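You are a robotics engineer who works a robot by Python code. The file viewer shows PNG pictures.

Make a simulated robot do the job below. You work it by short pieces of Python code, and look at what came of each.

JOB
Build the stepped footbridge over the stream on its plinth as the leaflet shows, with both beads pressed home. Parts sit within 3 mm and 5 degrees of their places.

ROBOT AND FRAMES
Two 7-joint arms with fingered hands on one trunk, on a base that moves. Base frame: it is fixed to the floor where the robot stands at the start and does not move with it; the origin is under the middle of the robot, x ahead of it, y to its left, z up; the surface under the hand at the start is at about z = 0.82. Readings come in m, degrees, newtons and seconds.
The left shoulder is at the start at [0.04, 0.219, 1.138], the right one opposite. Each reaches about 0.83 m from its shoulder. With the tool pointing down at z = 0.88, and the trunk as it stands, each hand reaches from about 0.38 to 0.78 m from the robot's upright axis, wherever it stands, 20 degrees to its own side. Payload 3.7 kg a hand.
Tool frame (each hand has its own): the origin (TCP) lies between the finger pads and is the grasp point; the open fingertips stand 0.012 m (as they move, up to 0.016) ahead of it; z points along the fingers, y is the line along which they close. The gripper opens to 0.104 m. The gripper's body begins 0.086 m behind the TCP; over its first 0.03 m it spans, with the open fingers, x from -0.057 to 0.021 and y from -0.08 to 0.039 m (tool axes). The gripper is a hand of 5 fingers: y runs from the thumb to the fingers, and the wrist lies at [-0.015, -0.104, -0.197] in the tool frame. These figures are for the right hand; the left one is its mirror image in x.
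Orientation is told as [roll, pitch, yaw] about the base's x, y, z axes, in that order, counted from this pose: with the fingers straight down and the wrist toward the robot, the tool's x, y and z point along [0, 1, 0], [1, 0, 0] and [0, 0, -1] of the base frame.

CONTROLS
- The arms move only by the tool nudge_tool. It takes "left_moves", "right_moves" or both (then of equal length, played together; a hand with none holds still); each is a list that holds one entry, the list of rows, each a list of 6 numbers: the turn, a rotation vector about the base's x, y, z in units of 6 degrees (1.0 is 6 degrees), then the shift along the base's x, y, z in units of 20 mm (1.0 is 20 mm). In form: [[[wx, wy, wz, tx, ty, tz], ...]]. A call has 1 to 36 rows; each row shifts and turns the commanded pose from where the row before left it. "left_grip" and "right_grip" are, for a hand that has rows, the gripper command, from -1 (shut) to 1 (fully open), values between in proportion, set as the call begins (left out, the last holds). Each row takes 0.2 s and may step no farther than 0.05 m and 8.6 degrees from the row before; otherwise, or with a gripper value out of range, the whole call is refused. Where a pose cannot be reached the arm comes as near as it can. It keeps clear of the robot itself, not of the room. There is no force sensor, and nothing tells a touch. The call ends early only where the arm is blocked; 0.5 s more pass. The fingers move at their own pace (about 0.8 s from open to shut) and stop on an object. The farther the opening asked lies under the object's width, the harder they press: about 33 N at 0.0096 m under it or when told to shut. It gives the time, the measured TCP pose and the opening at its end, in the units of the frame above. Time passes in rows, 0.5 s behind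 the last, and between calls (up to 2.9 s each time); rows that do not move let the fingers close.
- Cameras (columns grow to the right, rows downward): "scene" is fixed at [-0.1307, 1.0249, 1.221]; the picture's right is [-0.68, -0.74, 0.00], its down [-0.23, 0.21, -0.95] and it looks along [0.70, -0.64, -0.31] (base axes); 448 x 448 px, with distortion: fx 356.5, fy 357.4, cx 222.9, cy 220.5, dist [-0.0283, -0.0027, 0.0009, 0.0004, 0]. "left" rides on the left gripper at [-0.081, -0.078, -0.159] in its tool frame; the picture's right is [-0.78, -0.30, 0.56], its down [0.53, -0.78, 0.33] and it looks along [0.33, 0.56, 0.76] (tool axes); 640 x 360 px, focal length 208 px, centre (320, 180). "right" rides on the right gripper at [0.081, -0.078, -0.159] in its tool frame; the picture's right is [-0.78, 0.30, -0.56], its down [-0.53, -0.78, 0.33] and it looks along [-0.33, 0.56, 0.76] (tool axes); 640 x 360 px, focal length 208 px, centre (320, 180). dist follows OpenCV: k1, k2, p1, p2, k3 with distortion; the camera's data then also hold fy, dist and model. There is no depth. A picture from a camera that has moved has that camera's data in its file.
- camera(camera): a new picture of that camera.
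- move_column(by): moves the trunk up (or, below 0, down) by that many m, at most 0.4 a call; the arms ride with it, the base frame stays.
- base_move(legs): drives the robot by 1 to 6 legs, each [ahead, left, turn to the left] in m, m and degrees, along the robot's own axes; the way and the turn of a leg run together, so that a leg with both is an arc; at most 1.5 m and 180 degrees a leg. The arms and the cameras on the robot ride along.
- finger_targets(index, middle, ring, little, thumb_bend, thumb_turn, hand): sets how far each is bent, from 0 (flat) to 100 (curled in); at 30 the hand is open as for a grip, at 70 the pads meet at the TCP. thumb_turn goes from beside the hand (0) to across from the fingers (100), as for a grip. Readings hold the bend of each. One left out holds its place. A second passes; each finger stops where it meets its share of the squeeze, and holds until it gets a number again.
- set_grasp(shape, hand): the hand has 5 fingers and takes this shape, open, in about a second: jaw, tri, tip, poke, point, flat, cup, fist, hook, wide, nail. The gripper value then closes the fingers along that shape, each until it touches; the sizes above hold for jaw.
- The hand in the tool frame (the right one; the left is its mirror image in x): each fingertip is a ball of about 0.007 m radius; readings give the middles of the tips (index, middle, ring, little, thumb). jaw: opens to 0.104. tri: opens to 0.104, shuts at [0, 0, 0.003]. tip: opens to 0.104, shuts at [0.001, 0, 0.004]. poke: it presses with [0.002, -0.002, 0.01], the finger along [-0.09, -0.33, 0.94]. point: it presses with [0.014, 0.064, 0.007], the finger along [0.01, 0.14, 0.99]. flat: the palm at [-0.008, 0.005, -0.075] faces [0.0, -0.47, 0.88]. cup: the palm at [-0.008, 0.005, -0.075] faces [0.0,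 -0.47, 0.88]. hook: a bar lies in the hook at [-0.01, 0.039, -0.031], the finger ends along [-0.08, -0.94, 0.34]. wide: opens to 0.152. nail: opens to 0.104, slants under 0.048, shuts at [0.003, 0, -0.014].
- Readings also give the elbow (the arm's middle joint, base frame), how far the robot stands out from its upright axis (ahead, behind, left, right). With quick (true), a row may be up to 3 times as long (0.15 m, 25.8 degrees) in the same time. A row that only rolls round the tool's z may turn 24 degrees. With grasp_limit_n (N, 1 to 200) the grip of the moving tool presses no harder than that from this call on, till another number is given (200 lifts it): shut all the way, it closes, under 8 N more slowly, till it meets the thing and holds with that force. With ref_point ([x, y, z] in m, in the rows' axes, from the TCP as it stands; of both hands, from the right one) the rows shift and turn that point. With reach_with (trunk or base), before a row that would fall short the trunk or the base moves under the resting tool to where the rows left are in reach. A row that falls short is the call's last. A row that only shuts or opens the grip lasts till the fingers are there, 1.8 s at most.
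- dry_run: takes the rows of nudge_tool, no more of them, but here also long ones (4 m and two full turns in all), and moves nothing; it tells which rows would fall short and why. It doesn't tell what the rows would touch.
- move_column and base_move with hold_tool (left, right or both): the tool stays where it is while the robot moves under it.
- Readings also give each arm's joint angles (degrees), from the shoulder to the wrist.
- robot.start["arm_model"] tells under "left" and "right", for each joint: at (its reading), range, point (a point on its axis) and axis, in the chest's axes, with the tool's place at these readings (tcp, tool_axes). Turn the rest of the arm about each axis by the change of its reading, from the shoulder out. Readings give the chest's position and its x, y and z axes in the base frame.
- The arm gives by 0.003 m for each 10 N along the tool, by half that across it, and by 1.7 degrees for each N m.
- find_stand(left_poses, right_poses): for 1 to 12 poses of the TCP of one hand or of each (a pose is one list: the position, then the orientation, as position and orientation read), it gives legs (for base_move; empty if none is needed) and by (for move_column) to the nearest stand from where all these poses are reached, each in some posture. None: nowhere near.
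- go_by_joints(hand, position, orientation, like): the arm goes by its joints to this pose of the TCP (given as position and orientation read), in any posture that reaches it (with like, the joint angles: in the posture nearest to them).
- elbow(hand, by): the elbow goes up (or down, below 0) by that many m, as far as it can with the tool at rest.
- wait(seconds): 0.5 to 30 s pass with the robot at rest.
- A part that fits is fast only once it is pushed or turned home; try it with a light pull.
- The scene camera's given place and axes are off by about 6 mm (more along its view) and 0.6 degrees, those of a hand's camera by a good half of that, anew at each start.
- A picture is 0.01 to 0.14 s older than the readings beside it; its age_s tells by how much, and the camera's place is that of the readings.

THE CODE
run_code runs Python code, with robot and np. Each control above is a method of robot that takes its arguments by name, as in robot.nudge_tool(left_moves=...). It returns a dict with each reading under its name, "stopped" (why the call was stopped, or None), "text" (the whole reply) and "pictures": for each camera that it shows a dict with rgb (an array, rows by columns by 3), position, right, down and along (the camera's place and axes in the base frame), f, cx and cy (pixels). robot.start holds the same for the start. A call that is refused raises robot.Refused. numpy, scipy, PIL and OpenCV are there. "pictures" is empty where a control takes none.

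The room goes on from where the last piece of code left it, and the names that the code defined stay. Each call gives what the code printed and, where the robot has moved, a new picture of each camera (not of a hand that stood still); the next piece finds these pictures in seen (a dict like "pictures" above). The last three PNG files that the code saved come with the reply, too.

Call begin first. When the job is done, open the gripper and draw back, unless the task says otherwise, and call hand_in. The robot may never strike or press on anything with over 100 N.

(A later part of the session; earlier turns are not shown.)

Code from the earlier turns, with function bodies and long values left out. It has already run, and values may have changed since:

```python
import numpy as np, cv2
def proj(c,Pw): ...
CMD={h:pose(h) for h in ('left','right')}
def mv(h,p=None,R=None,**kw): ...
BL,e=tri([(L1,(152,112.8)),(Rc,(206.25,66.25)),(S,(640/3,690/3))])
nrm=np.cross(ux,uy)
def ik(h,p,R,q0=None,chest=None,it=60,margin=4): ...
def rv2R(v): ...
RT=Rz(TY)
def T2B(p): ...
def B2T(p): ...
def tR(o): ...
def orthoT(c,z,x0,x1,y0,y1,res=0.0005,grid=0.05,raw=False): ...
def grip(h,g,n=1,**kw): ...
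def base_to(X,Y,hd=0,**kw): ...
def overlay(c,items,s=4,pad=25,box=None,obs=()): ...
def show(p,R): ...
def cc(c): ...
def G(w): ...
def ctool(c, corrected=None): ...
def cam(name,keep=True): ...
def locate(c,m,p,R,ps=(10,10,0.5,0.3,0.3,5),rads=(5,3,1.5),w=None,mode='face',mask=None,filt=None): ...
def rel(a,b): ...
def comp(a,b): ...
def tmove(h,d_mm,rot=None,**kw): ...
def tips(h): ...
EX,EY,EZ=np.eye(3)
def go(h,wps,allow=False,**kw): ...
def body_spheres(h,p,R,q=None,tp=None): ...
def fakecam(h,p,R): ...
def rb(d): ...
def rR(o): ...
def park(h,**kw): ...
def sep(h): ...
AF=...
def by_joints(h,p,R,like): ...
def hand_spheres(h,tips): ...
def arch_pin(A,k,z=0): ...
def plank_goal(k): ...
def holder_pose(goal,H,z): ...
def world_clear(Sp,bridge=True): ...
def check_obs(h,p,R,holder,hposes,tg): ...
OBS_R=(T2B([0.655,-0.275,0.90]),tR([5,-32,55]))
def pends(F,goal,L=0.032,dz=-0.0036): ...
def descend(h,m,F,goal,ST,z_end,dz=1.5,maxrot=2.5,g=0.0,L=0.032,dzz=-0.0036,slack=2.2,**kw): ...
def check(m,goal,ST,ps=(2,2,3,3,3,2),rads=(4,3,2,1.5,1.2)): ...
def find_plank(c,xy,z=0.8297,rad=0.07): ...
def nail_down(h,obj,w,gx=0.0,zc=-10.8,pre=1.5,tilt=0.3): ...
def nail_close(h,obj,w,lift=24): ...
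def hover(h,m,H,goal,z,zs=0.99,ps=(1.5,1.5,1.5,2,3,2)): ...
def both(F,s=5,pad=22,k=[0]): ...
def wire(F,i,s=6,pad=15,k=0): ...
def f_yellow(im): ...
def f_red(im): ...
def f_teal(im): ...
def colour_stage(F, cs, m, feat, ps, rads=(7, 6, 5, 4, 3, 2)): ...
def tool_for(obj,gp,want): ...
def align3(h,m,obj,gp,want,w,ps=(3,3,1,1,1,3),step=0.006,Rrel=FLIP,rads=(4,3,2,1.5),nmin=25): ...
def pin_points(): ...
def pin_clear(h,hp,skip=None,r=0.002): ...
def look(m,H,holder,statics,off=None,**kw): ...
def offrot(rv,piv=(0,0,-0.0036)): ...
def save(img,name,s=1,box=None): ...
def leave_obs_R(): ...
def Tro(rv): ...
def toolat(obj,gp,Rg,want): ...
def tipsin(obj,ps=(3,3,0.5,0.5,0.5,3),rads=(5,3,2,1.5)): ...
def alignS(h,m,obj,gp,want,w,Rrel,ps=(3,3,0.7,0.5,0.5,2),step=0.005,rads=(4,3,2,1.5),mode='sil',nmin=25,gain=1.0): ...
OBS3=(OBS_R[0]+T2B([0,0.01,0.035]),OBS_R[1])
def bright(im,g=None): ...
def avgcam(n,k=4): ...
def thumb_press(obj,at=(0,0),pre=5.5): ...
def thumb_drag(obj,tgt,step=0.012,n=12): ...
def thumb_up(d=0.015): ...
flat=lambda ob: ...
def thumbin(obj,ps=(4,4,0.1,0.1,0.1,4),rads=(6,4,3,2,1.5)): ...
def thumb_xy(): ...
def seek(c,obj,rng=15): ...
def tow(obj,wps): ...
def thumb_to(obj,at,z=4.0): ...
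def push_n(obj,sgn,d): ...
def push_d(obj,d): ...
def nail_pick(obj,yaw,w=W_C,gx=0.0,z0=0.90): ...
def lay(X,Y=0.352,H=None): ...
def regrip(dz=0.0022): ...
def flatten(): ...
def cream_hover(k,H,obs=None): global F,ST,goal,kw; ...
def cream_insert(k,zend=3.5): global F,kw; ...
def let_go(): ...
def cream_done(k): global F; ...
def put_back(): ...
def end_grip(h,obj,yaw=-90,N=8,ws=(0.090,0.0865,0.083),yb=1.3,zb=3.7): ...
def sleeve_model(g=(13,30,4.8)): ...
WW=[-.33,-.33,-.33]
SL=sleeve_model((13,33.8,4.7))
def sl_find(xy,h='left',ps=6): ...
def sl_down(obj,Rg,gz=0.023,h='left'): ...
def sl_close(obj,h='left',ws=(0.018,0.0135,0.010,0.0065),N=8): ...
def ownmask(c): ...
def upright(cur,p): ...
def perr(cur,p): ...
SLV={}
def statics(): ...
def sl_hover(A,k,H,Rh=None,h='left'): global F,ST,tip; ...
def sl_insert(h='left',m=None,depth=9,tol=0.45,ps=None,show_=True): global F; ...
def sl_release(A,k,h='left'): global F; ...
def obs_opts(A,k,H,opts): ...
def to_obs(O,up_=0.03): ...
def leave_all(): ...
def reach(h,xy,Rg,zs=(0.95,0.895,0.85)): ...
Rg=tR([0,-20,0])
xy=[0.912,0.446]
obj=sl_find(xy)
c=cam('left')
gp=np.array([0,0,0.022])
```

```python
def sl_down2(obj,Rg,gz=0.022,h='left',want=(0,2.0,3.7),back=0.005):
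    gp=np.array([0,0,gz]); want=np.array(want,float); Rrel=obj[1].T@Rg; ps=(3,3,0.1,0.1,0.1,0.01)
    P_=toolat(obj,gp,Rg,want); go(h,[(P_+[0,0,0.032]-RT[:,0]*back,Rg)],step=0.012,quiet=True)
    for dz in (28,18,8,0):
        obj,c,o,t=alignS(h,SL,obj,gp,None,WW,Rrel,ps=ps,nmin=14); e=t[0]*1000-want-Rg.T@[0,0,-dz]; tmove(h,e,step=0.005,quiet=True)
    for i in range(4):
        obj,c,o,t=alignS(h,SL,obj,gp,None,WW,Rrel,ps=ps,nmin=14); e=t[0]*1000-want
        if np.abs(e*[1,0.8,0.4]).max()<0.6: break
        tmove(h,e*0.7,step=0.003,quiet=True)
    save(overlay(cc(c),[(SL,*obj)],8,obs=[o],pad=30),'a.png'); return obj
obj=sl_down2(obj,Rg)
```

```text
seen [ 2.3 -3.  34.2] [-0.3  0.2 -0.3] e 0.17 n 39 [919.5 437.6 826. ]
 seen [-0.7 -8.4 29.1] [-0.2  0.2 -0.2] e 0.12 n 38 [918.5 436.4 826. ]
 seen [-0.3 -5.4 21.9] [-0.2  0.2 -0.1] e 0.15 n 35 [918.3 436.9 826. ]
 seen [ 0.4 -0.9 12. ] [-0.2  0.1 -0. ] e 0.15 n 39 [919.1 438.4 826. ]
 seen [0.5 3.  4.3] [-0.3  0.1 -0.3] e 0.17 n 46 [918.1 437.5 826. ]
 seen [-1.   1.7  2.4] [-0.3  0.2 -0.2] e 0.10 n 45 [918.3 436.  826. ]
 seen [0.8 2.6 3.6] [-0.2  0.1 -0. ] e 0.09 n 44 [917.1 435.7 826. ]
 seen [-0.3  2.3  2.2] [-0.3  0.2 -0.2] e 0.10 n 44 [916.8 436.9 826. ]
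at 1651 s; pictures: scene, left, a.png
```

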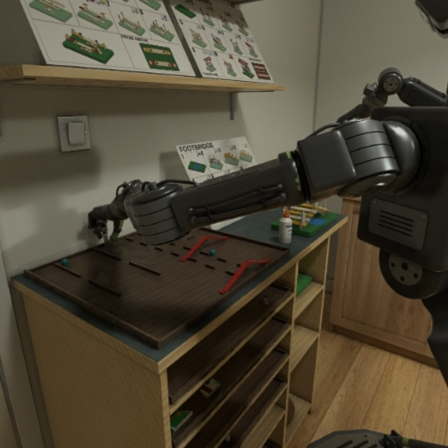

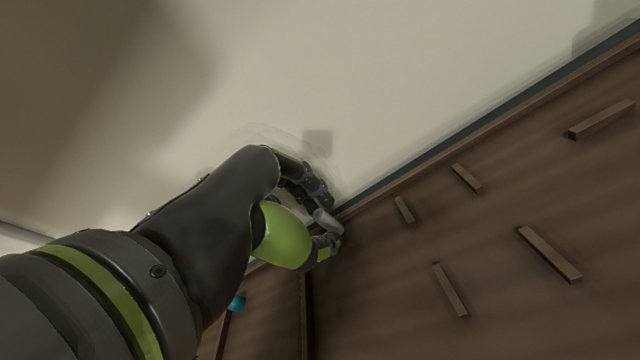

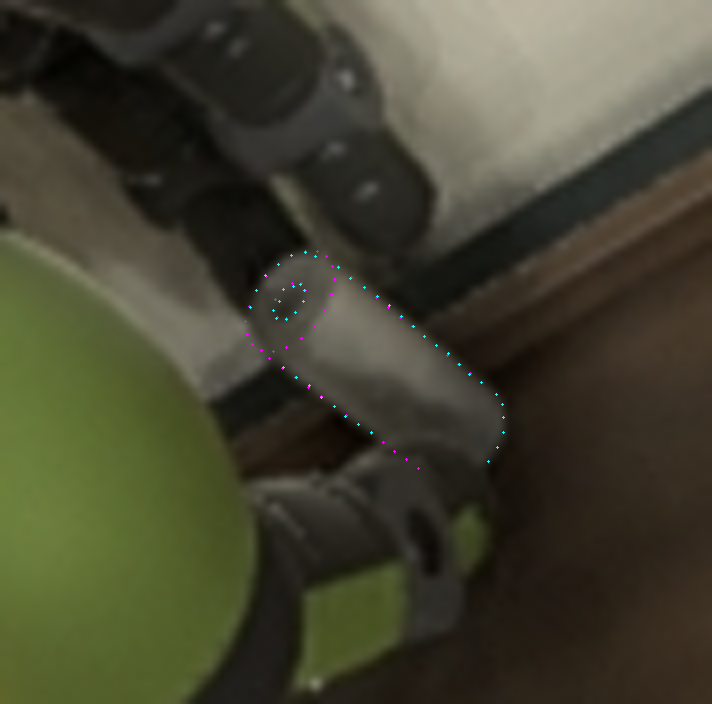

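```python
def sl_inhand(h='left',H0=None,angs=(0,5,10,15,20,25)):
    c=cam(h); best=None; T_=ctool(c)
    for a in angs:
        for b in (-4,0,4):
            Rh=H0[1]; D=rv2R(np.radians([a,b,0])); piv=np.array([0,0.0015,0.0035]); Hs=(piv+D@(H0[0]-piv),D@Rh)
            try: p,R,o=locate(c,SL,*comp(T_,Hs),ps=(2,2,1,4,4,0.01),w=WW,mode='sil',rads=(4,3,2,1.5))
            except Exception: continue
            sc=o['n']-40*o['e']
            if best is None or sc>best[0]: best=(sc,p,R,o)
    _,p,R,o=best; H=rel(T_,(p,R)); print('H',np.round(H[0]*1000,1),'axis in tool',np.round(H[1][:,2],3),o['n'],round(o['e'],2),show(p,R))
    save(bright(overlay(cc(c),[(SL,p,R)],8,obs=[o],pad=30),1.6),'a.png'); return H
c=cam('left'); H0=rel(ctool(c),obj); print(np.round(H0[1][:,2],3))
for w_ in (0.0165,0.0135,0.010,0.0065):
    grip('left',G(w_),n=2,grasp_limit_n=8); print(w_,round(sep('left'),1),tips('left'))
mv('left',CMD['left'][0]+[0,0,0.016]-RT[:,0]*0.002,step=0.005,quiet=True)
HL=sl_inhand('left',H0,angs=(-25,-20,-15,-10,-5,0,5,10,15,20,25)); print(sep('left'))
```

```text
[-0.001  0.339 -0.941]
0.0165 27.8 [[-9.0, 15.3, 2.6], [10.1, 14.1, 3.4], [-0.1, -13.1, 1.8]]
0.0135 29.0 [[-9.7, 13.5, 2.9], [8.3, 14.3, 4.3], [0.1, -15.1, 2.6]]
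0.01 18.9 [[-9.1, 11.2, 3.1], [8.1, 10.2, 3.0], [0.5, -8.2, 2.8]]
0.0065 18.9 [[-9.1, 11.2, 3.1], [9.0, 10.2, 2.9], [0.5, -8.2, 2.8]]
H [ 0.  -0.7 25.6] axis in tool [-0.048  0.196 -0.979] 43 0.14 (array([921.7, 436.7, 842.5]), array([ 2.4, -8.6,  1.2]))
19.0
at 1656 s; pictures: scene, left, a.png
```

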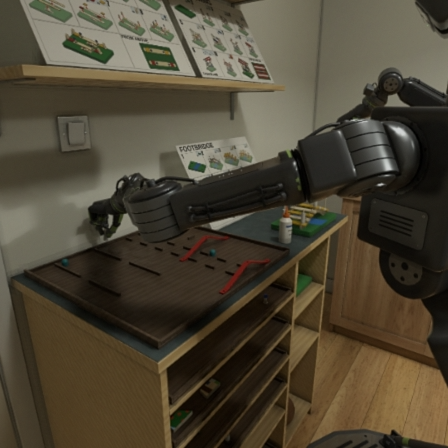

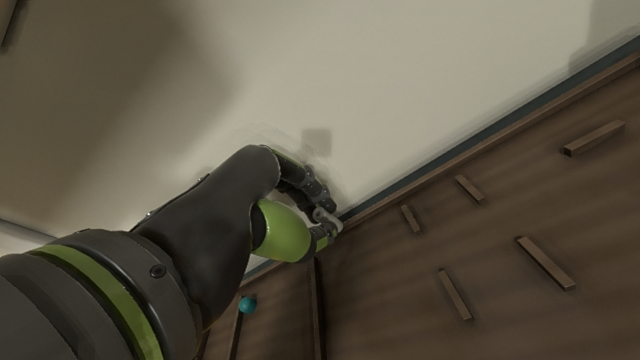

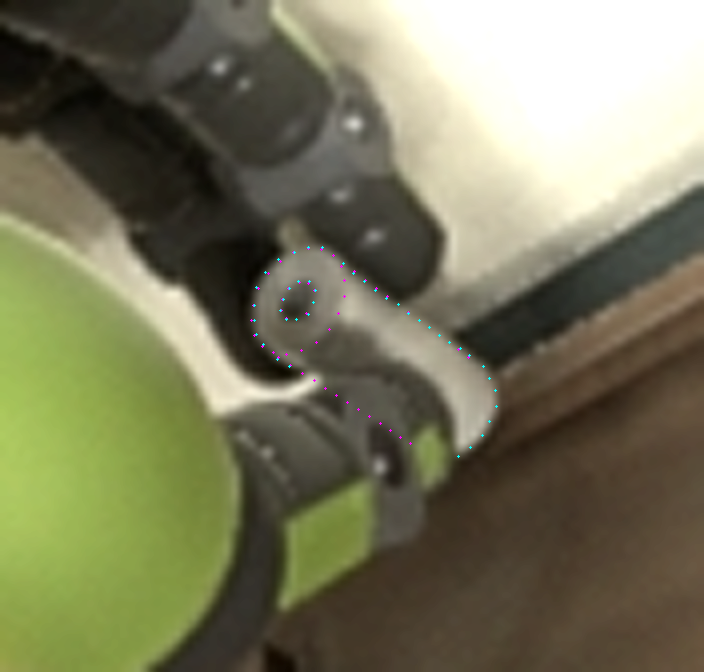

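```python
go('left',[(T2B([0.89,0.44,0.885]),Rg),(T2B([0.80,0.44,0.90]),Rg),(T2B([0.66,0.40,0.94]),tR([0,-10,0])),(rb([0.50,0.22,1.0]),rR([0,0,20]))],step=0.025)
base_to(0.02,0.15,-28); park('left'); base_to(0.0,0.05,0); base_to(0,-0.15,0)
H2=sl_inhand('left',HL,angs=(-10,-5,0,5,10)); print(sep('left'))
tp,hps=obs_opts(AF,-4,H2,[(OBS3[0]+[0,0,0.02],OBS3[1]),OBS3,OBS_R])
print([pin_clear('left',hp) for hp in hps])
```

```text
left t=1661.0 [0.5795 0.3677 0.9986] [-0.3 -0.1  3.7] err mm [-0.2 -3.7 -1.4] deg [-0.3 -0.1 -0.2] w 0.0079
base (array([0.0256, 0.1557]), -27.6) t 1663.1 [0.561, 0.36, 0.506, 0.547]
left t=1664.9 [0.5488 0.2069 1.0606] [ -0.2  -0.1 -16.1] err mm [0.  0.3 0.6] deg [-0.2 -0.  -0.1] w 0.0077
base (array([-0.0015,  0.0407]), 0.09999999999999964) t 1668.1 [0.573, 0.36, 0.515, 0.547]
base (array([-0.0036, -0.1458]), 0.0) t 1670.3 [0.573, 0.36, 0.515, 0.547]
H [-0.6  0.  25.7] axis in tool [-0.053  0.114 -0.992] 39 0.16 (array([ 519.7,   55.4, 1034.6]), array([3.2, 6.5, 1.6]))
21.200000000000003
[ 64.  32. -51.  63. 111. -49. -51.] 0.0002 cam [ 0.512 -0.353  1.054] bridge 0.058 gap 0.066 uv [[185.0, 187.0], [188.0, 180.0], [175.0, 209.0]] hid [False False False]
[ 62.  32. -51.  61. 112. -48. -54.] 0.0 cam [ 0.512 -0.353  1.034] bridge 0.053 gap 0.069 uv [[192.0, 172.0], [196.0, 163.0], [181.0, 195.0]] hid [False False False]
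[ 59.  31. -50.  58. 114. -48. -61.] 0.0001 cam [ 0.512 -0.363  0.999] bridge 0.06 gap 0.079 uv [[204.0, 134.0], [209.0, 125.0], [193.0, 161.0]] hid [False False False]
[(np.float64(19.3), array([-0., -0., 30.])), (np.float64(30.4), array([ 0., -2., 42.])), (np.float64(9.3), array([-1.,  1., 18.]))]
at 1670 s; pictures: scene, right, left, a.png
```

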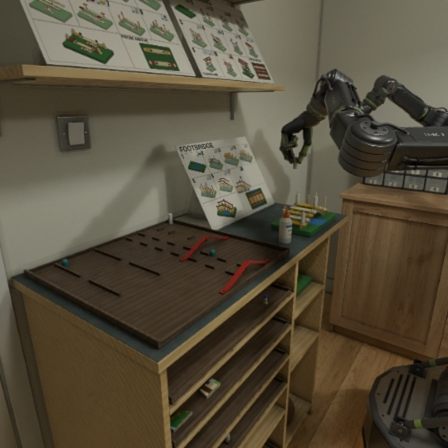

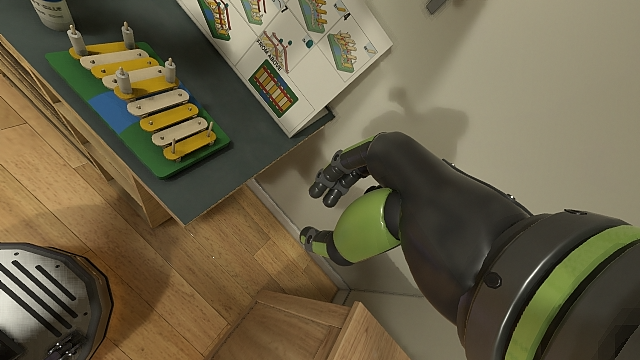

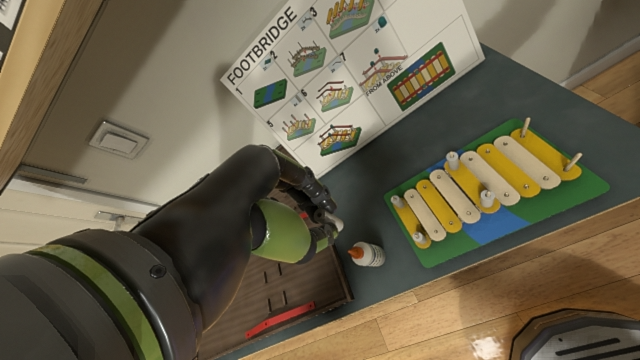

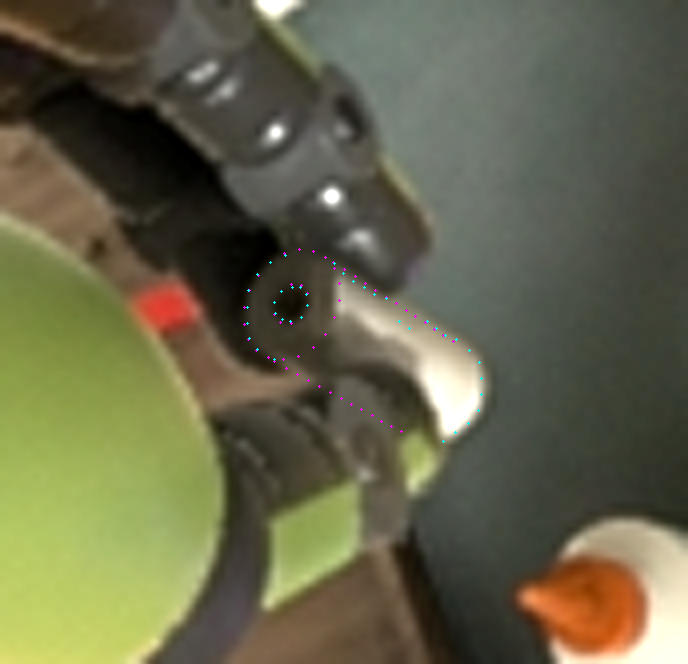

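```python
to_obs(OBS3)
sl_hover(AF,-4,H2)
```

```text
right t=1673.9 [ 0.6948 -0.1279  0.9371] [  5.2 -31.9  66.5] err mm [-0.1 -0.   2.1] deg [-0.   0.2  0. ] w 0.026
 hand shift [-1.7  2.6  1.6] [-6.  -4.  -0.1] e 0.20 [43, 35]
 hand shift [0. 0. 0.] [-0.1 -0.  -0. ] e 0.20 [42, 35]
(array([ 3.53, -2.65, 13.39]), array([-6.,  4.])) 21.7
at 1679 s; pictures: scene, right, left, a.png
```

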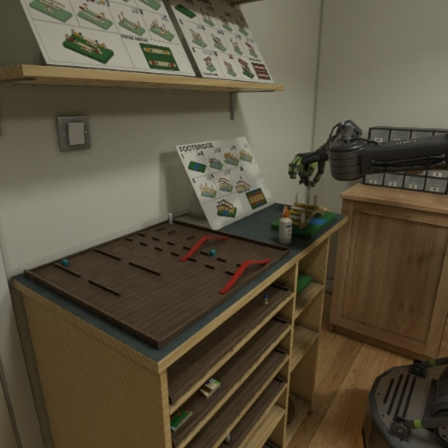

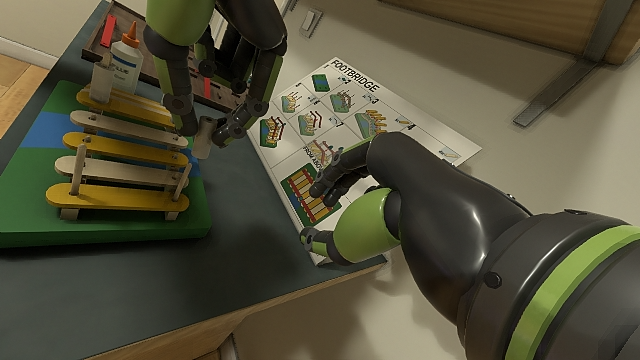

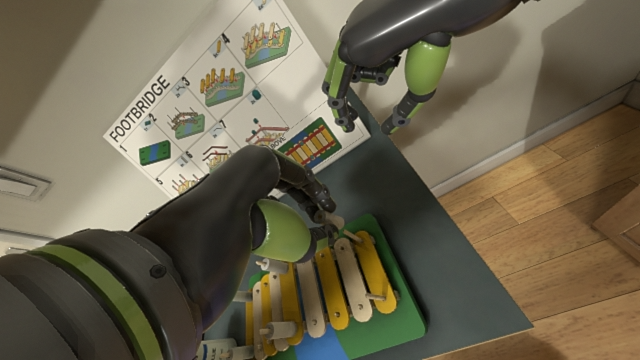

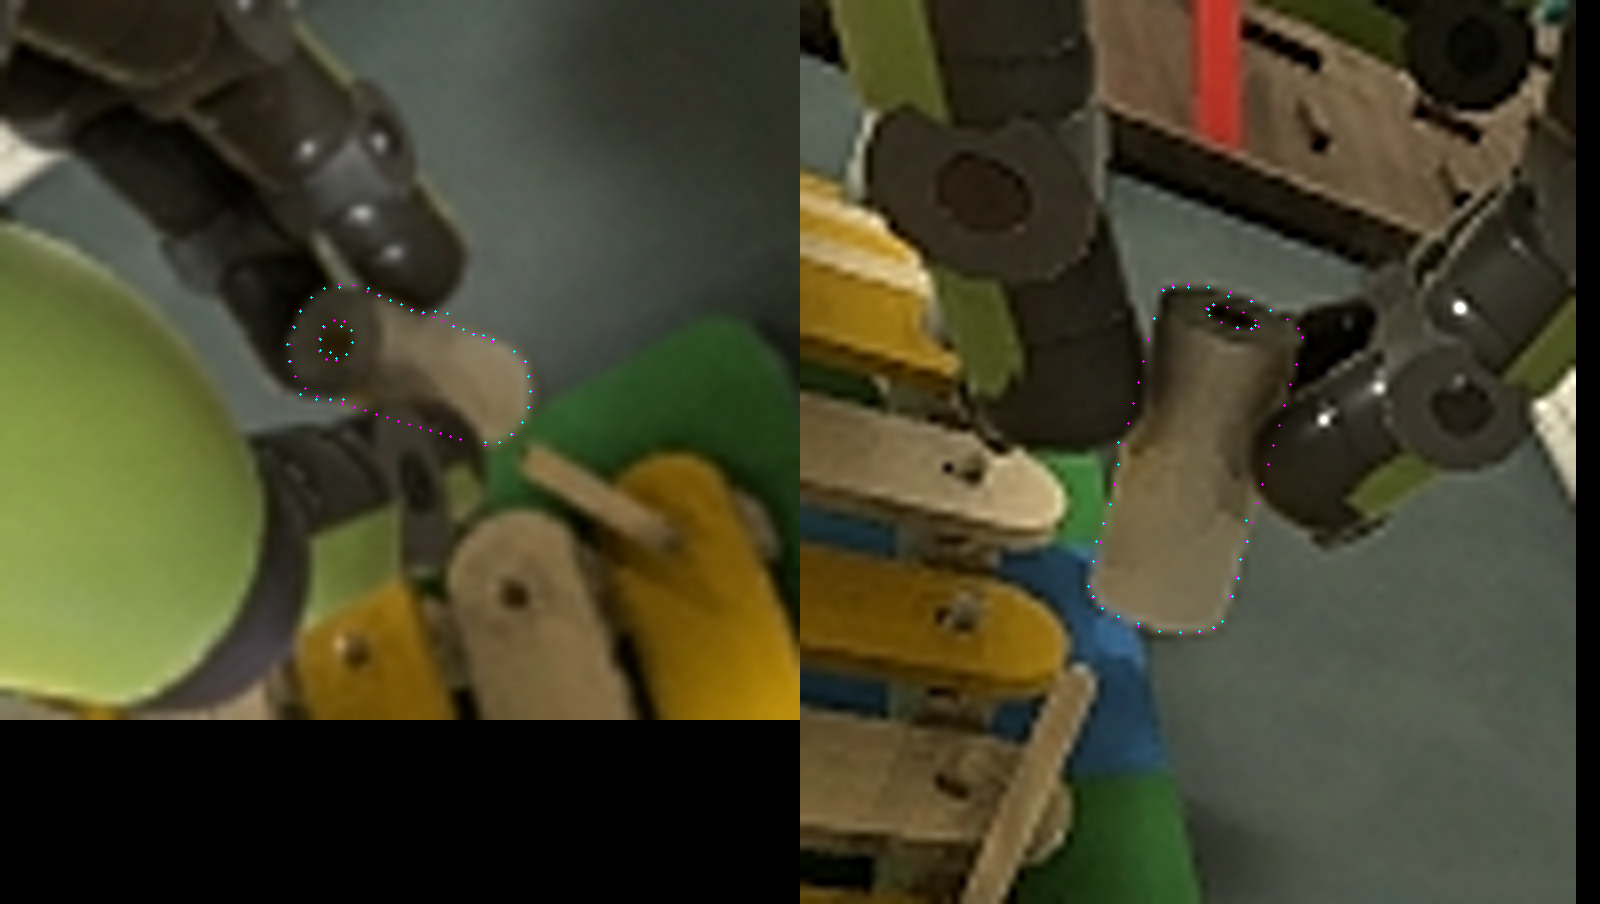

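```python
ok=sl_insert(); print(ok)
```

```text
[-0.18  0.15  6.01] [-1.6  1.7] (array([0. , 0.1, 0.4]), array([ 0.2, -0.2, -0. ])) 40 34
   [0.63 0.03 1.26] [-0.9  0.2] (array([-0.1, -0.1, -0.4]), array([-0.4,  0.1, -0. ])) 42 37
   [-0.48  0.25  0.69] [-0.3  0.1] (array([-0. , -0. ,  0.1]), array([ 0.1, -0.2,  0. ])) 41 38
   [-0.54  0.6   1.61] [-0.1  0.1] (array([0. , 0.1, 0. ]), array([-0.2, -0.1, -0. ])) 41 37
   [0.05 0.34 2.34] [0.2 0.1] (array([0.1, 0. , 0.2]), array([ 0.4, -0.1, -0. ])) 41 36
  down [-0.54 -0.07  1.56] [0.2 0. ] slip [-0.1 -0.1 -0.2] lag 0.7
  down [ 0.27 -0.15  0.5 ] [-0.1  0.3] slip [-0.3 -0.1 -0.4] lag 1.2
  down [ 0.48  0.2  -0.61] [0.1 0.3] slip [-0.1 -0.1 -0.3] lag 1.6
  down [ 0.18  0.2  -1.79] [-0.   0.3] slip [-0.3 -0.2 -0.3] lag 1.9
  down [-0.14  0.17 -4.14] [-0.6  0.4] slip [-0.2  0.1 -0.2] lag 1.0
  down [ 0.07  0.08 -4.85] [0.1 0.3] slip [-0.1 -0.  -0.1] lag 1.8
  down [ 0.02  0.53 -6.11] [0.  0.1] slip [-0.  -0.  -0.1] lag 2.0
  down [ 0.07 -0.06 -8.69] [0.4 0.2] slip [-0.1 -0.1 -0.1] lag 1.0
  down [ 0.32  0.49 -9.25] [0.  0.3] slip [-0.1 -0.  -0. ] lag 1.9
True
at 1687 s; pictures: scene, left, a.png
```

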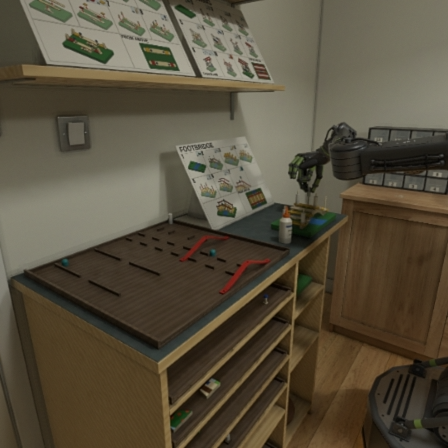

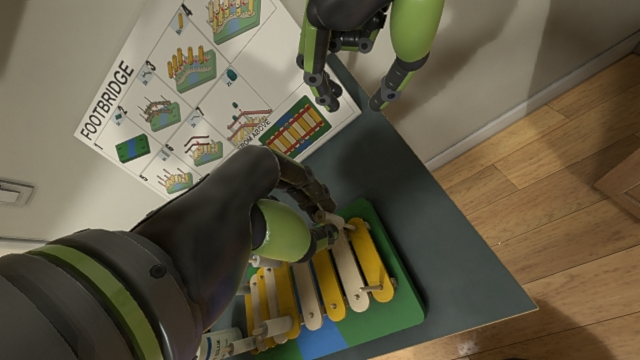

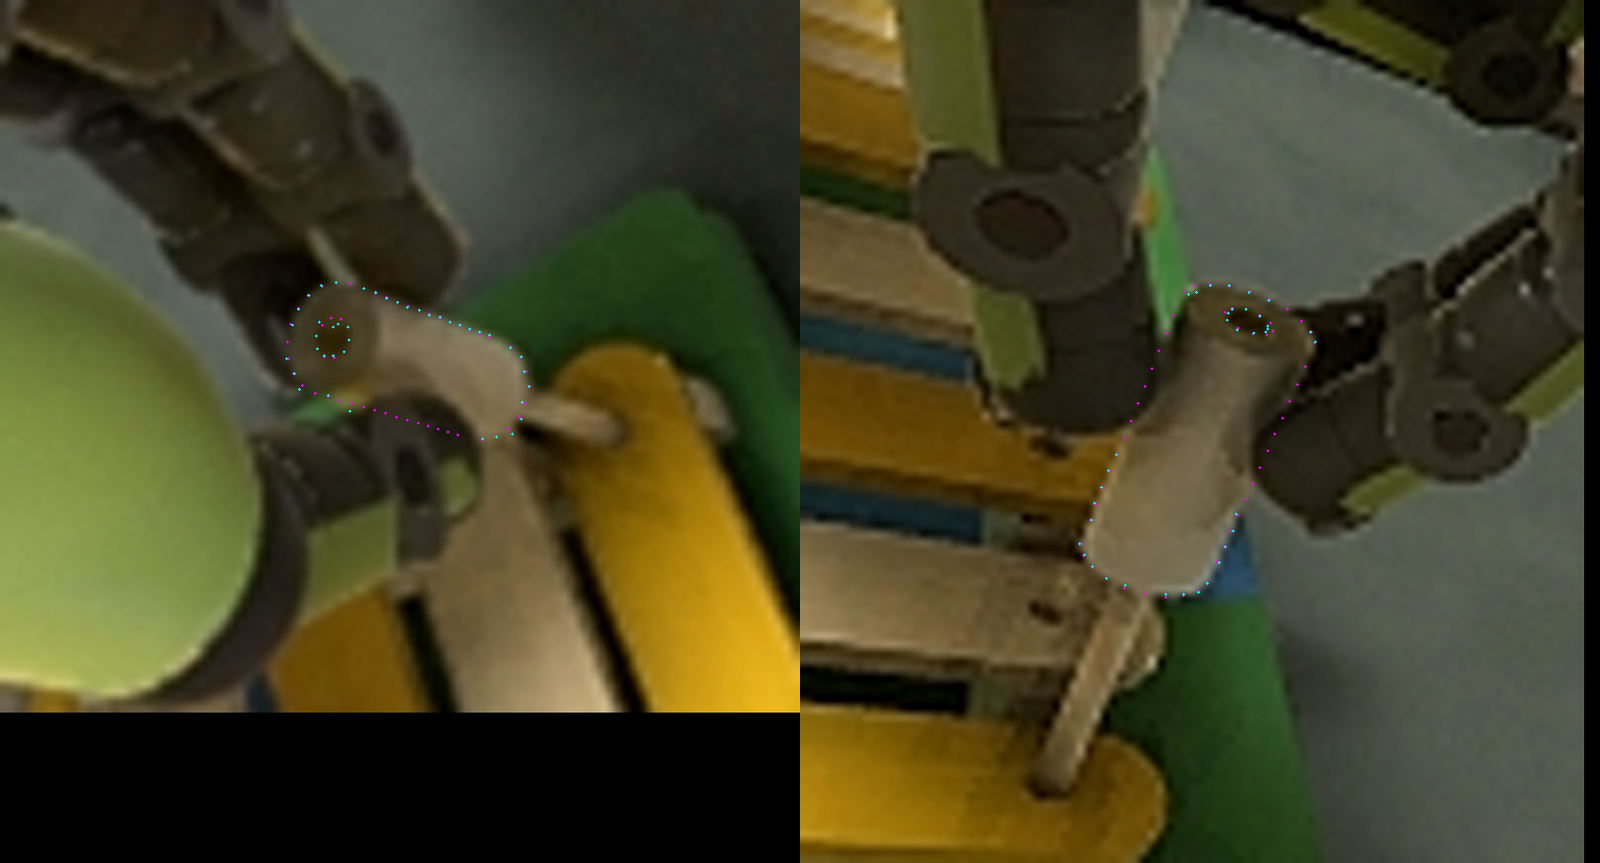

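```python
sl_release(AF,-4); print(SLV.keys())
mv('left',CMD['left'][0]+[0,0,0.05],quiet=True)
leave_all()
base_to(0.02,0.12,0); base_to(0.02,0.15,-28)
go('left',[(rb([0.50,0.22,1.0]),rR([0,0,20]))],step=0.03)
base_to(0.10,0.22,-28)
grip('left',G(0.021),n=2,grasp_limit_n=200)
for o in ([0,-20,0],[0,-20,-15],[0,-20,-25],[-10,-20,0],[10,-20,0]):
    print(o); reach('left',[0.908,0.19],tR(o),zs=(0.885,0.85))
```

```text
39.75
check (array([0.41, 0.43, 0.58]), array([ 0.74, -0.03, -0.  ])) e 0.22 [48, 48]
dict_keys([('F', 4), ('N', 4), ('F', 0), ('N', 0), ('F', -4)])
right t=1693.3 [ 0.5593 -0.2585  1.0806] [ 0.  -0.2 31.5] err mm [-0.7 -1.1  0.6] deg [ 0.1 -0.2 -0.2] w 0.026
left t=1695.9 [0.4949 0.1588 1.0626] [-0.2 -0.3 11.5] err mm [-0.1  1.7  2.6] deg [-0.1 -0.3 -0.1] w 0.0218
base (array([0.0246, 0.1189]), -0.5) t 1698.4 [0.578, 0.358, 0.514, 0.543]
base (array([0.0216, 0.1545]), -28.299999999999997) t 1701.2 [0.577, 0.359, 0.515, 0.543]
left t=1702.3 [0.5319 0.2214 1.0006] [ 0.1 -0.2  3.4] err mm [-0.3 -1.3  0.6] deg [ 0.1 -0.2  0.1] w 0.0218
base (array([0.0947, 0.2167]), -28.1) t 1704.0 [0.56, 0.358, 0.517, 0.543]
[0, -20, 0]
[ 70.  36. -71.  60.  22. -56.  68.] 0.0001 {'table': 0.045, 'tray': 0.002, 'leaflet': -0.005, 'wall': 0.002, 'shelf': 0.118}
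[ 67.  34. -72.  56.  19. -52.  71.] 0.0 {'table': 0.01, 'tray': -0.029, 'leaflet': -0.005, 'wall': 0.002, 'shelf': 0.145}
[0, -20, -15]
[ 68.  41. -70.  61.  33. -42.  51.] 0.0 {'table': 0.045, 'tray': 0.002, 'leaflet': 0.0, 'wall': -0.002, 'shelf': 0.117}
[ 66.  39. -71.  58.  30. -38.  54.] 0.0001 {'table': 0.01, 'tray': -0.033, 'leaflet': 0.0, 'wall': -0.002, 'shelf': 0.144}
[0, -20, -25]
[ 69.  43. -70.  59.  47. -34.  32.] 0.0 {'table': 0.045, 'tray': 0.002, 'leaflet': -0.0, 'wall': -0.007, 'shelf': 0.114}
[ 67.  41. -72.  55.  46. -29.  34.] 0.0 {'table': 0.01, 'tray': -0.033, 'leaflet': -0.0, 'wall': -0.007, 'shelf': 0.14}
[-10, -20, 0]
[ 67.  40. -67.  63.  25. -47.  69.] 0.0001 {'table': 0.045, 'tray': 0.002, 'leaflet': 0.01, 'wall': 0.002, 'shelf': 0.124}
[ 64.  38. -68.  59.  22. -43.  72.] 0.0 {'table': 0.01, 'tray': -0.029, 'leaflet': 0.01, 'wall': 0.002}
[10, -20, 0]
[ 73.  30. -76.  54.  19. -63.  66.] 0.0 {'table': 0.046, 'tray': 0.003, 'leaflet': -0.025, 'wall': 0.001, 'shelf': 0.115}
[ 70.  28. -77.  50.  17. -59.  69.] 0.0 {'table': 0.011, 'tray': -0.029, 'bottle': 0.136, 'bridge': 0.138, 'leaflet': -0.028, 'wall': 0.001, 'shelf': 0.143}
at 1705 s; pictures: scene, right, left, b.png
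```

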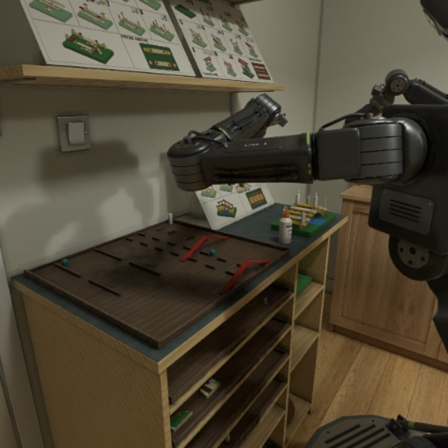

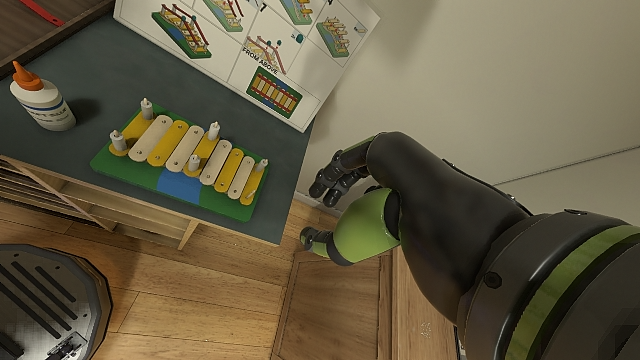

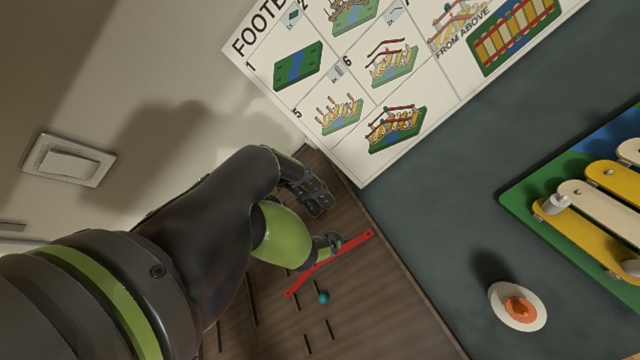

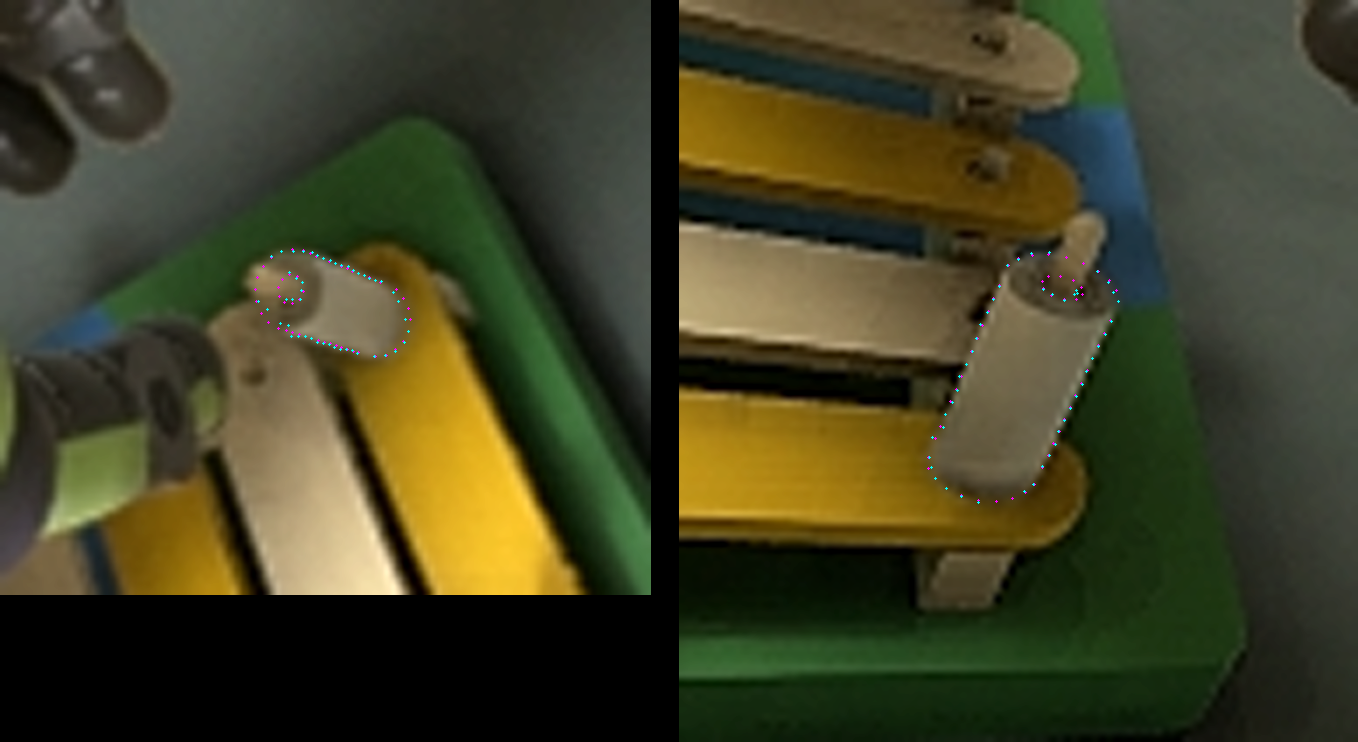

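```python
Rg=tR([0,-20,-15])
go('left',[(T2B([0.70,0.27,0.94]),tR([0,-10,-10])),(T2B([0.79,0.27,0.905]),Rg),(T2B([0.83,0.26,0.895]),Rg)],step=0.025)
obj=sl_find([0.908,0.19])
c=cam('left'); cB=c
P=np.array([T2B([0.745+t*0.2,0.165,0]) for t in np.linspace(0,1,11)])
for p in P: p[2]=BL[2]-((p-BL)[:2]@nrm[:2])/nrm[2]
print(np.round(B2T(P)[[0,-1]],3),np.round(B2T(BL),3),np.round(RT.T@nrm,3))
im=cc(c)['rgb'].copy()
for u,v in proj(cc(c),P): cv2.circle(im,(int(u),int(v)),1,(255,0,0),-1)
save(cv2.resize(im,None,fx=2,fy=2),'b.png')
save(bright(overlay(cc(c),[(SL,*obj)],6,pad=60),1.3),'a.png')
```

```text
left t=1707.3 [0.7607 0.4221 0.8957] [  0.1 -19.7  -3.5] err mm [-0.1  0.5  0.7] deg [ 0.1  0.3 -0.1] w 0.0199
sleeve [908.9 183.7 826. ] 56 0.14
[[0.745 0.165 0.83 ]
 [0.945 0.165 1.164]] [0.746 0.159 0.831] [-0.858 -0.001  0.514]
at 1707 s; pictures: scene, left, b.png, a.png
```

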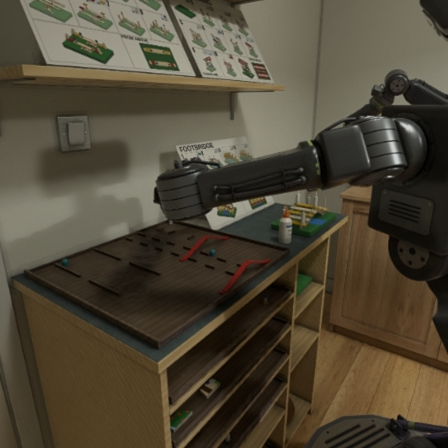

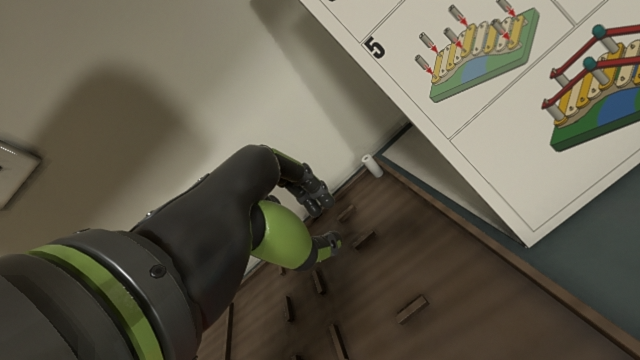

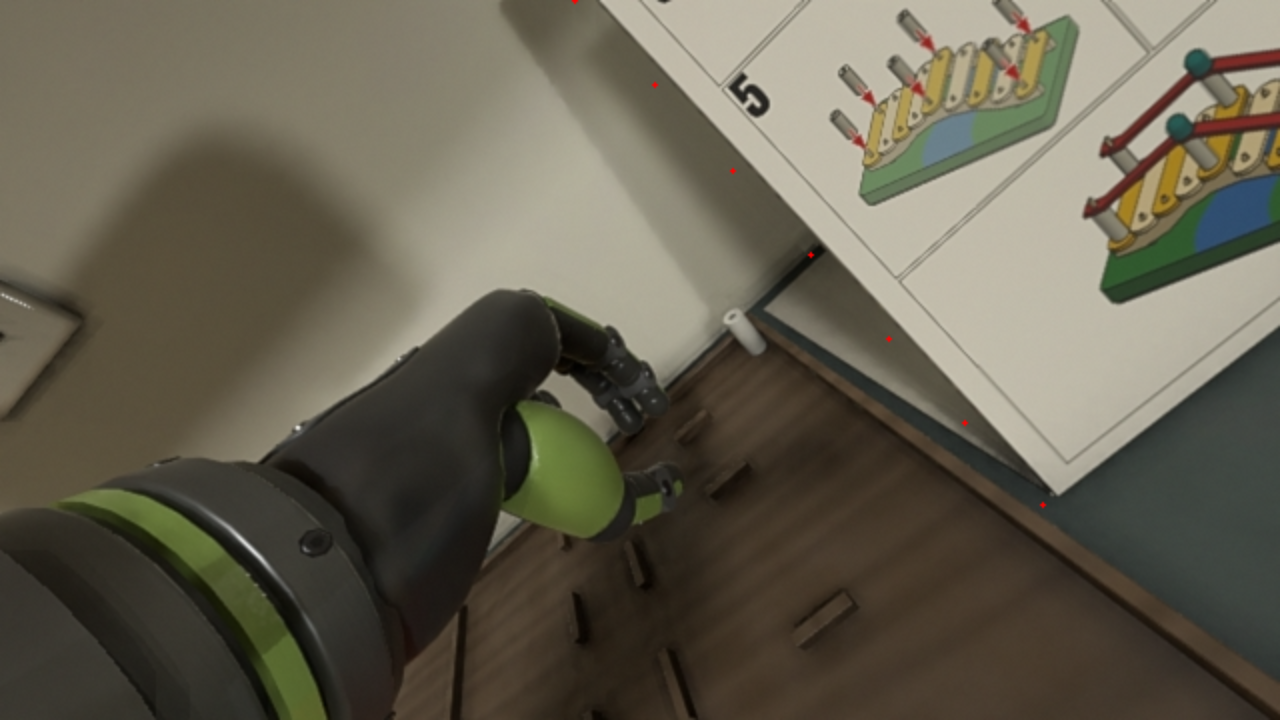

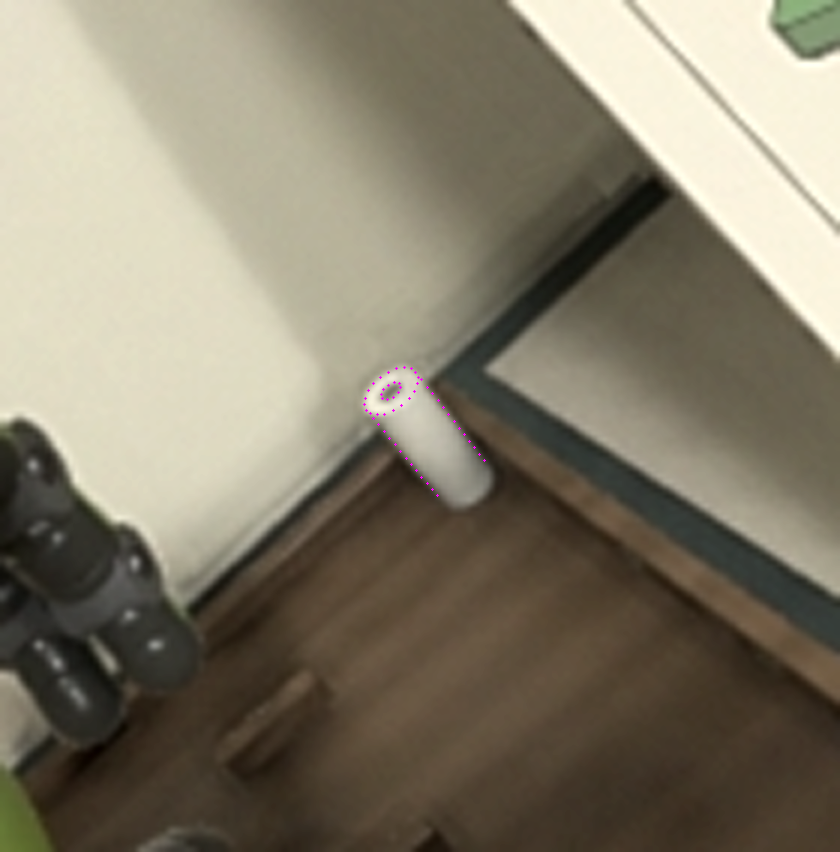

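```python
BLT=B2T(BL); nT=RT.T@nrm; uT=np.array([nT[2],0,-nT[0]]); 
def leaf_d(P):
    d=P-BLT; a=d@uT; b=d[:,1]; n=d@nT
    da=np.maximum(np.maximum(-a,a-0.33),0); db=np.maximum(b-0.001,0)
    return np.sqrt(da**2+db**2+n**2)
def leaf_hid(cp,pts):
    cp=B2T(cp); pts=B2T(pts); t=-((cp-BLT)@nT)/((pts-cp)@nT); X=cp+t[:,None]*(pts-cp); return (X[:,1]-0.159).min()
res=[]
gp=np.array([0,0,0.022])
for r_ in (0,-5,-10,-15):
  for p_ in (-15,-20,-25):
    for y_ in (0,-10,-20,-30):
        R_=tR([r_,p_,y_]); P_=toolat(obj,gp,R_,np.array([0,2.0,3.7])); w_=1;l_=1;v_=1
        for dz in (0,0.015,0.032):
            Sp=body_spheres('left',P_+[0,0,dz],R_); P=B2T(Sp[:,:3]); w_=min(w_,(0.952-P[:,0]-Sp[:,3]).min()); l_=min(l_,(leaf_d(P)-Sp[:,3]).min())
            v_=min(v_,leaf_hid(fakecam('left',P_+[0,0,dz],R_)['position'],np.array([obj[0],obj[0]+[0,0,0.034]])))
        q,e=ik('left',P_,R_); ax=R_.T@EZ
        print([r_,p_,y_],'wall %.0f leaf %.0f vis %.0f'%(w_*1e3,l_*1e3,v_*1e3),np.round(np.degrees(ax[:2])),np.round(q),round(e,4))
```

```text
[0, -15, 0] wall 13 leaf -7 vis -38 [ 0. 15.] [ 68.  31. -69.  52.  25. -54.  63.] 0.0
[0, -15, -10] wall 10 leaf 3 vis -19 [ 0. 15.] [ 68.  35. -70.  54.  33. -46.  53.] 0.0
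[0, -15, -20] wall 5 leaf 13 vis -0 [-0. 15.] [ 69.  38. -73.  53.  46. -37.  38.] 0.0001
[0, -15, -30] wall 0 leaf 21 vis 17 [-0. 15.] [ 72.  39. -77.  49.  67. -30.  15.] 0.0
[0, -20, 0] wall 16 leaf -7 vis -37 [ 0. 20.] [ 66.  33. -69.  56.  17. -53.  69.] 0.0
[0, -20, -10] wall 15 leaf 5 vis -16 [ 0. 20.] [ 66.  37. -70.  58.  24. -44.  60.] 0.0
[0, -20, -20] wall 10 leaf 15 vis 3 [-0. 20.] [ 67.  40. -72.  58.  36. -34.  47.] 0.0
[0, -20, -30] wall 5 leaf 22 vis 21 [ 0. 20.] [ 70.  42. -79.  54.  59. -24.  24.] 0.0003
[0, -25, 0] wall 18 leaf -6 vis -36 [ 0. 24.] [ 63.  34. -68.  60.   9. -53.  75.] 0.0
[0, -25, -10] wall 18 leaf 7 vis -15 [ 0. 24.] [ 63.  38. -69.  62.  14. -43.  68.] 0.0001
[0, -25, -20] wall 15 leaf 15 vis 5 [ 0. 24.] [ 63.  41. -70.  61.  24. -31.  56.] 0.0002
[0, -25, -30] wall 9 leaf 24 vis 25 [ 0. 24.] [ 68.  44. -79.  57.  46. -19.  37.] 0.0002
[-5, -15, 0] wall 13 leaf 5 vis -26 [-5. 15.] [ 67.  34. -68.  54.  28. -50.  64.] 0.0
[-5, -15, -10] wall 9 leaf 15 vis -8 [-5. 15.] [ 68.  37. -70.  54.  38. -41.  51.] 0.0
[-5, -15, -20] wall 3 leaf 25 vis 10 [-5. 15.] [ 69.  39. -73.  52.  54. -33.  33.] 0.0002
[-5, -15, -30] wall -3 leaf 31 vis 26 [-5. 15.] [ 71.  39. -76.  45.  80. -29.   4.] 0.0002
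[-5, -20, 0] wall 16 leaf 6 vis -25 [-5. 20.] [ 65.  35. -68.  58.  19. -49.  71.] 0.0
[-5, -20, -10] wall 13 leaf 17 vis -6 [-5. 20.] [ 65.  39. -69.  59.  28. -39.  59.] 0.0
[-5, -20, -20] wall 7 leaf 25 vis 13 [-5. 20.] [ 67.  41. -73.  56.  44. -29.  42.] 0.0001
[-5, -20, -30] wall 2 leaf 32 vis 30 [-5. 20.] [ 71.  42. -81.  50.  77. -21.  10.] 0.0001
[-5, -25, 0] wall 18 leaf 6 vis -24 [-5. 24.] [ 62.  36. -67.  62.  10. -49.  77.] 0.0001
[-5, -25, -10] wall 17 leaf 16 vis -4 [-5. 24.] [ 62.  40. -68.  62.  17. -37.  68.] 0.0001
[-5, -25, -20] wall 12 leaf 25 vis 15 [-5. 24.] [ 64.  43. -71.  60.  32. -26.  53.] 0.0
[-5, -25, -30] wall 6 leaf 34 vis 33 [-5. 24.] [ 72.  44. -88.  54.  69. -12.  24.] 0.0001
[-10, -15, 0] wall 13 leaf 18 vis -14 [-10.  15.] [ 66.  36. -67.  56.  30. -46.  65.] 0.0
[-10, -15, -10] wall 7 leaf 27 vis 3 [-10.  15.] [ 67.  39. -69.  54.  43. -37.  49.] 0.0001
[-10, -15, -20] wall 0 leaf 36 vis 20 [-10.  15.] [ 69.  40. -74.  49.  66. -30.  25.] 0.0
[-10, -15, -30] wall -5 leaf 41 vis 35 [-10.  15.] [ 70.  38. -72.  41.  93. -30.  -9.] 0.0001
[-10, -20, 0] wall 16 leaf 18 vis -13 [-9. 20.] [ 63.  38. -66.  60.  21. -44.  72.] 0.0002
[-10, -20, -10] wall 11 leaf 28 vis 5 [-9. 20.] [ 64.  40. -69.  59.  33. -34.  58.] 0.0
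[-10, -20, -20] wall 5 leaf 35 vis 23 [-9. 20.] [ 68.  42. -75.  54.  56. -24.  35.] 0.0002
[-10, -20, -30] wall -2 leaf 42 vis 39 [-9. 20.] [ 70.  41. -77.  46.  96. -22.  -8.] 0.0
[-10, -25, 0] wall 18 leaf 17 vis -12 [-9. 24.] [ 60.  38. -65.  63.  11. -44.  78.] 0.0001
[-10, -25, -10] wall 16 leaf 27 vis 7 [-9. 24.] [ 61.  41. -67.  62.  21. -32.  67.] 0.0001
[-10, -25, -20] wall 9 leaf 36 vis 26 [-9. 24.] [ 65.  44. -74.  58.  42. -20.  48.] 0.0001
[-10, -25, -30] wall 2 leaf 44 vis 42 [-9. 24.] [ 71.  44. -85.  50. 104. -12. -10.] 0.0001
[-15, -15, 0] wall 12 leaf 30 vis -2 [-14.  15.] [ 65.  38. -66.  57.  33. -41.  65.] 0.0
[-15, -15, -10] wall 5 leaf 39 vis 14 [-14.  15.] [ 67.  40. -70.  53.  51. -32.  46.] 0.0001
[-15, -15, -20] wall -2 leaf 46 vis 30 [-14.  15.] [ 69.  40. -73.  47.  79. -27.  15.] 0.0001
[-15, -15, -30] wall -8 leaf 51 vis 44 [-14.  15.] [ 69.  36. -67.  35. 103. -33. -20.] 0.0002
[-15, -20, 0] wall 16 leaf 30 vis -1 [-14.  20.] [ 62.  39. -65.  61.  23. -39.  72.] 0.0001
[-15, -20, -10] wall 9 leaf 38 vis 16 [-14.  20.] [ 64.  42. -69.  58.  39. -29.  55.] 0.0
[-15, -20, -20] wall 2 leaf 45 vis 32 [-14.  20.] [ 69.  43. -78.  51.  73. -20.  24.] 0.0001
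[-15, -20, -30] wall -5 leaf 52 vis 48 [-14.  20.] [ 67.  39. -69.  40. 107. -26. -22.] 0.0
[-15, -25, 0] wall 18 leaf 27 vis -1 [-13.  24.] [ 59.  40. -64.  63.  13. -38.  80.] 0.0001
[-15, -25, -10] wall 14 leaf 37 vis 18 [-13.  24.] [ 60.  43. -67.  61.  26. -26.  65.] 0.0003
[-15, -25, -20] wall 6 leaf 46 vis 35 [-13.  24.] [ 68.  45. -82.  55.  60. -12.  39.] 0.0002
[-15, -25, -30] wall -1 leaf 53 vis 51 [-13.  24.] [ 64.  41. -69.  44. 114. -20. -29.] 0.0
at 1707 s; pictures: none, as the robot has not moved
```

```python
Rg=tR([-5,-23,-18])
go('left',[(T2B([0.875,0.215,0.888]),Rg)],step=0.015)
obj=sl_find(B2T(obj[0])[:2],ps=4)
obj=sl_down2(obj,Rg,back=0.003)
```

```text
left t=1708.7 [0.812  0.3882 0.8892] [ -4.8 -23.   -6.6] err mm [-1.9  1.6  1.2] deg [ 0.2 -0.  -0.1] w 0.0199
sleeve [907.6 182.7 826. ] 56 0.13
 seen [ 4.5 -8.1 33.5] [-0.1 -0.1 -0.2] e 0.14 n 39 [909.  183.6 826. ]
 seen [ 2.1 -9.3 30.8] [-0.2  0.  -0.1] e 0.13 n 37 [907.  182.8 826. ]
 seen [ 1.1 -5.2 19.9] [ 0.1 -0.1 -0.1] e 0.11 n 45 [908.7 185.3 826. ]
 seen [ 0.5 -2.   8.9] [-0.  -0.1 -0.1] e 0.19 n 46 [907.8 184.8 826. ]
 seen [0.4 2.1 5.7] [-0.  -0.1 -0.1] e 0.12 n 47 [907.8 183.8 826. ]
 seen [-0.1  2.   4.5] [-0.1  0.  -0.1] e 0.17 n 48 [907.2 183.4 826. ]
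at 1714 s; pictures: scene, left, a.png
```

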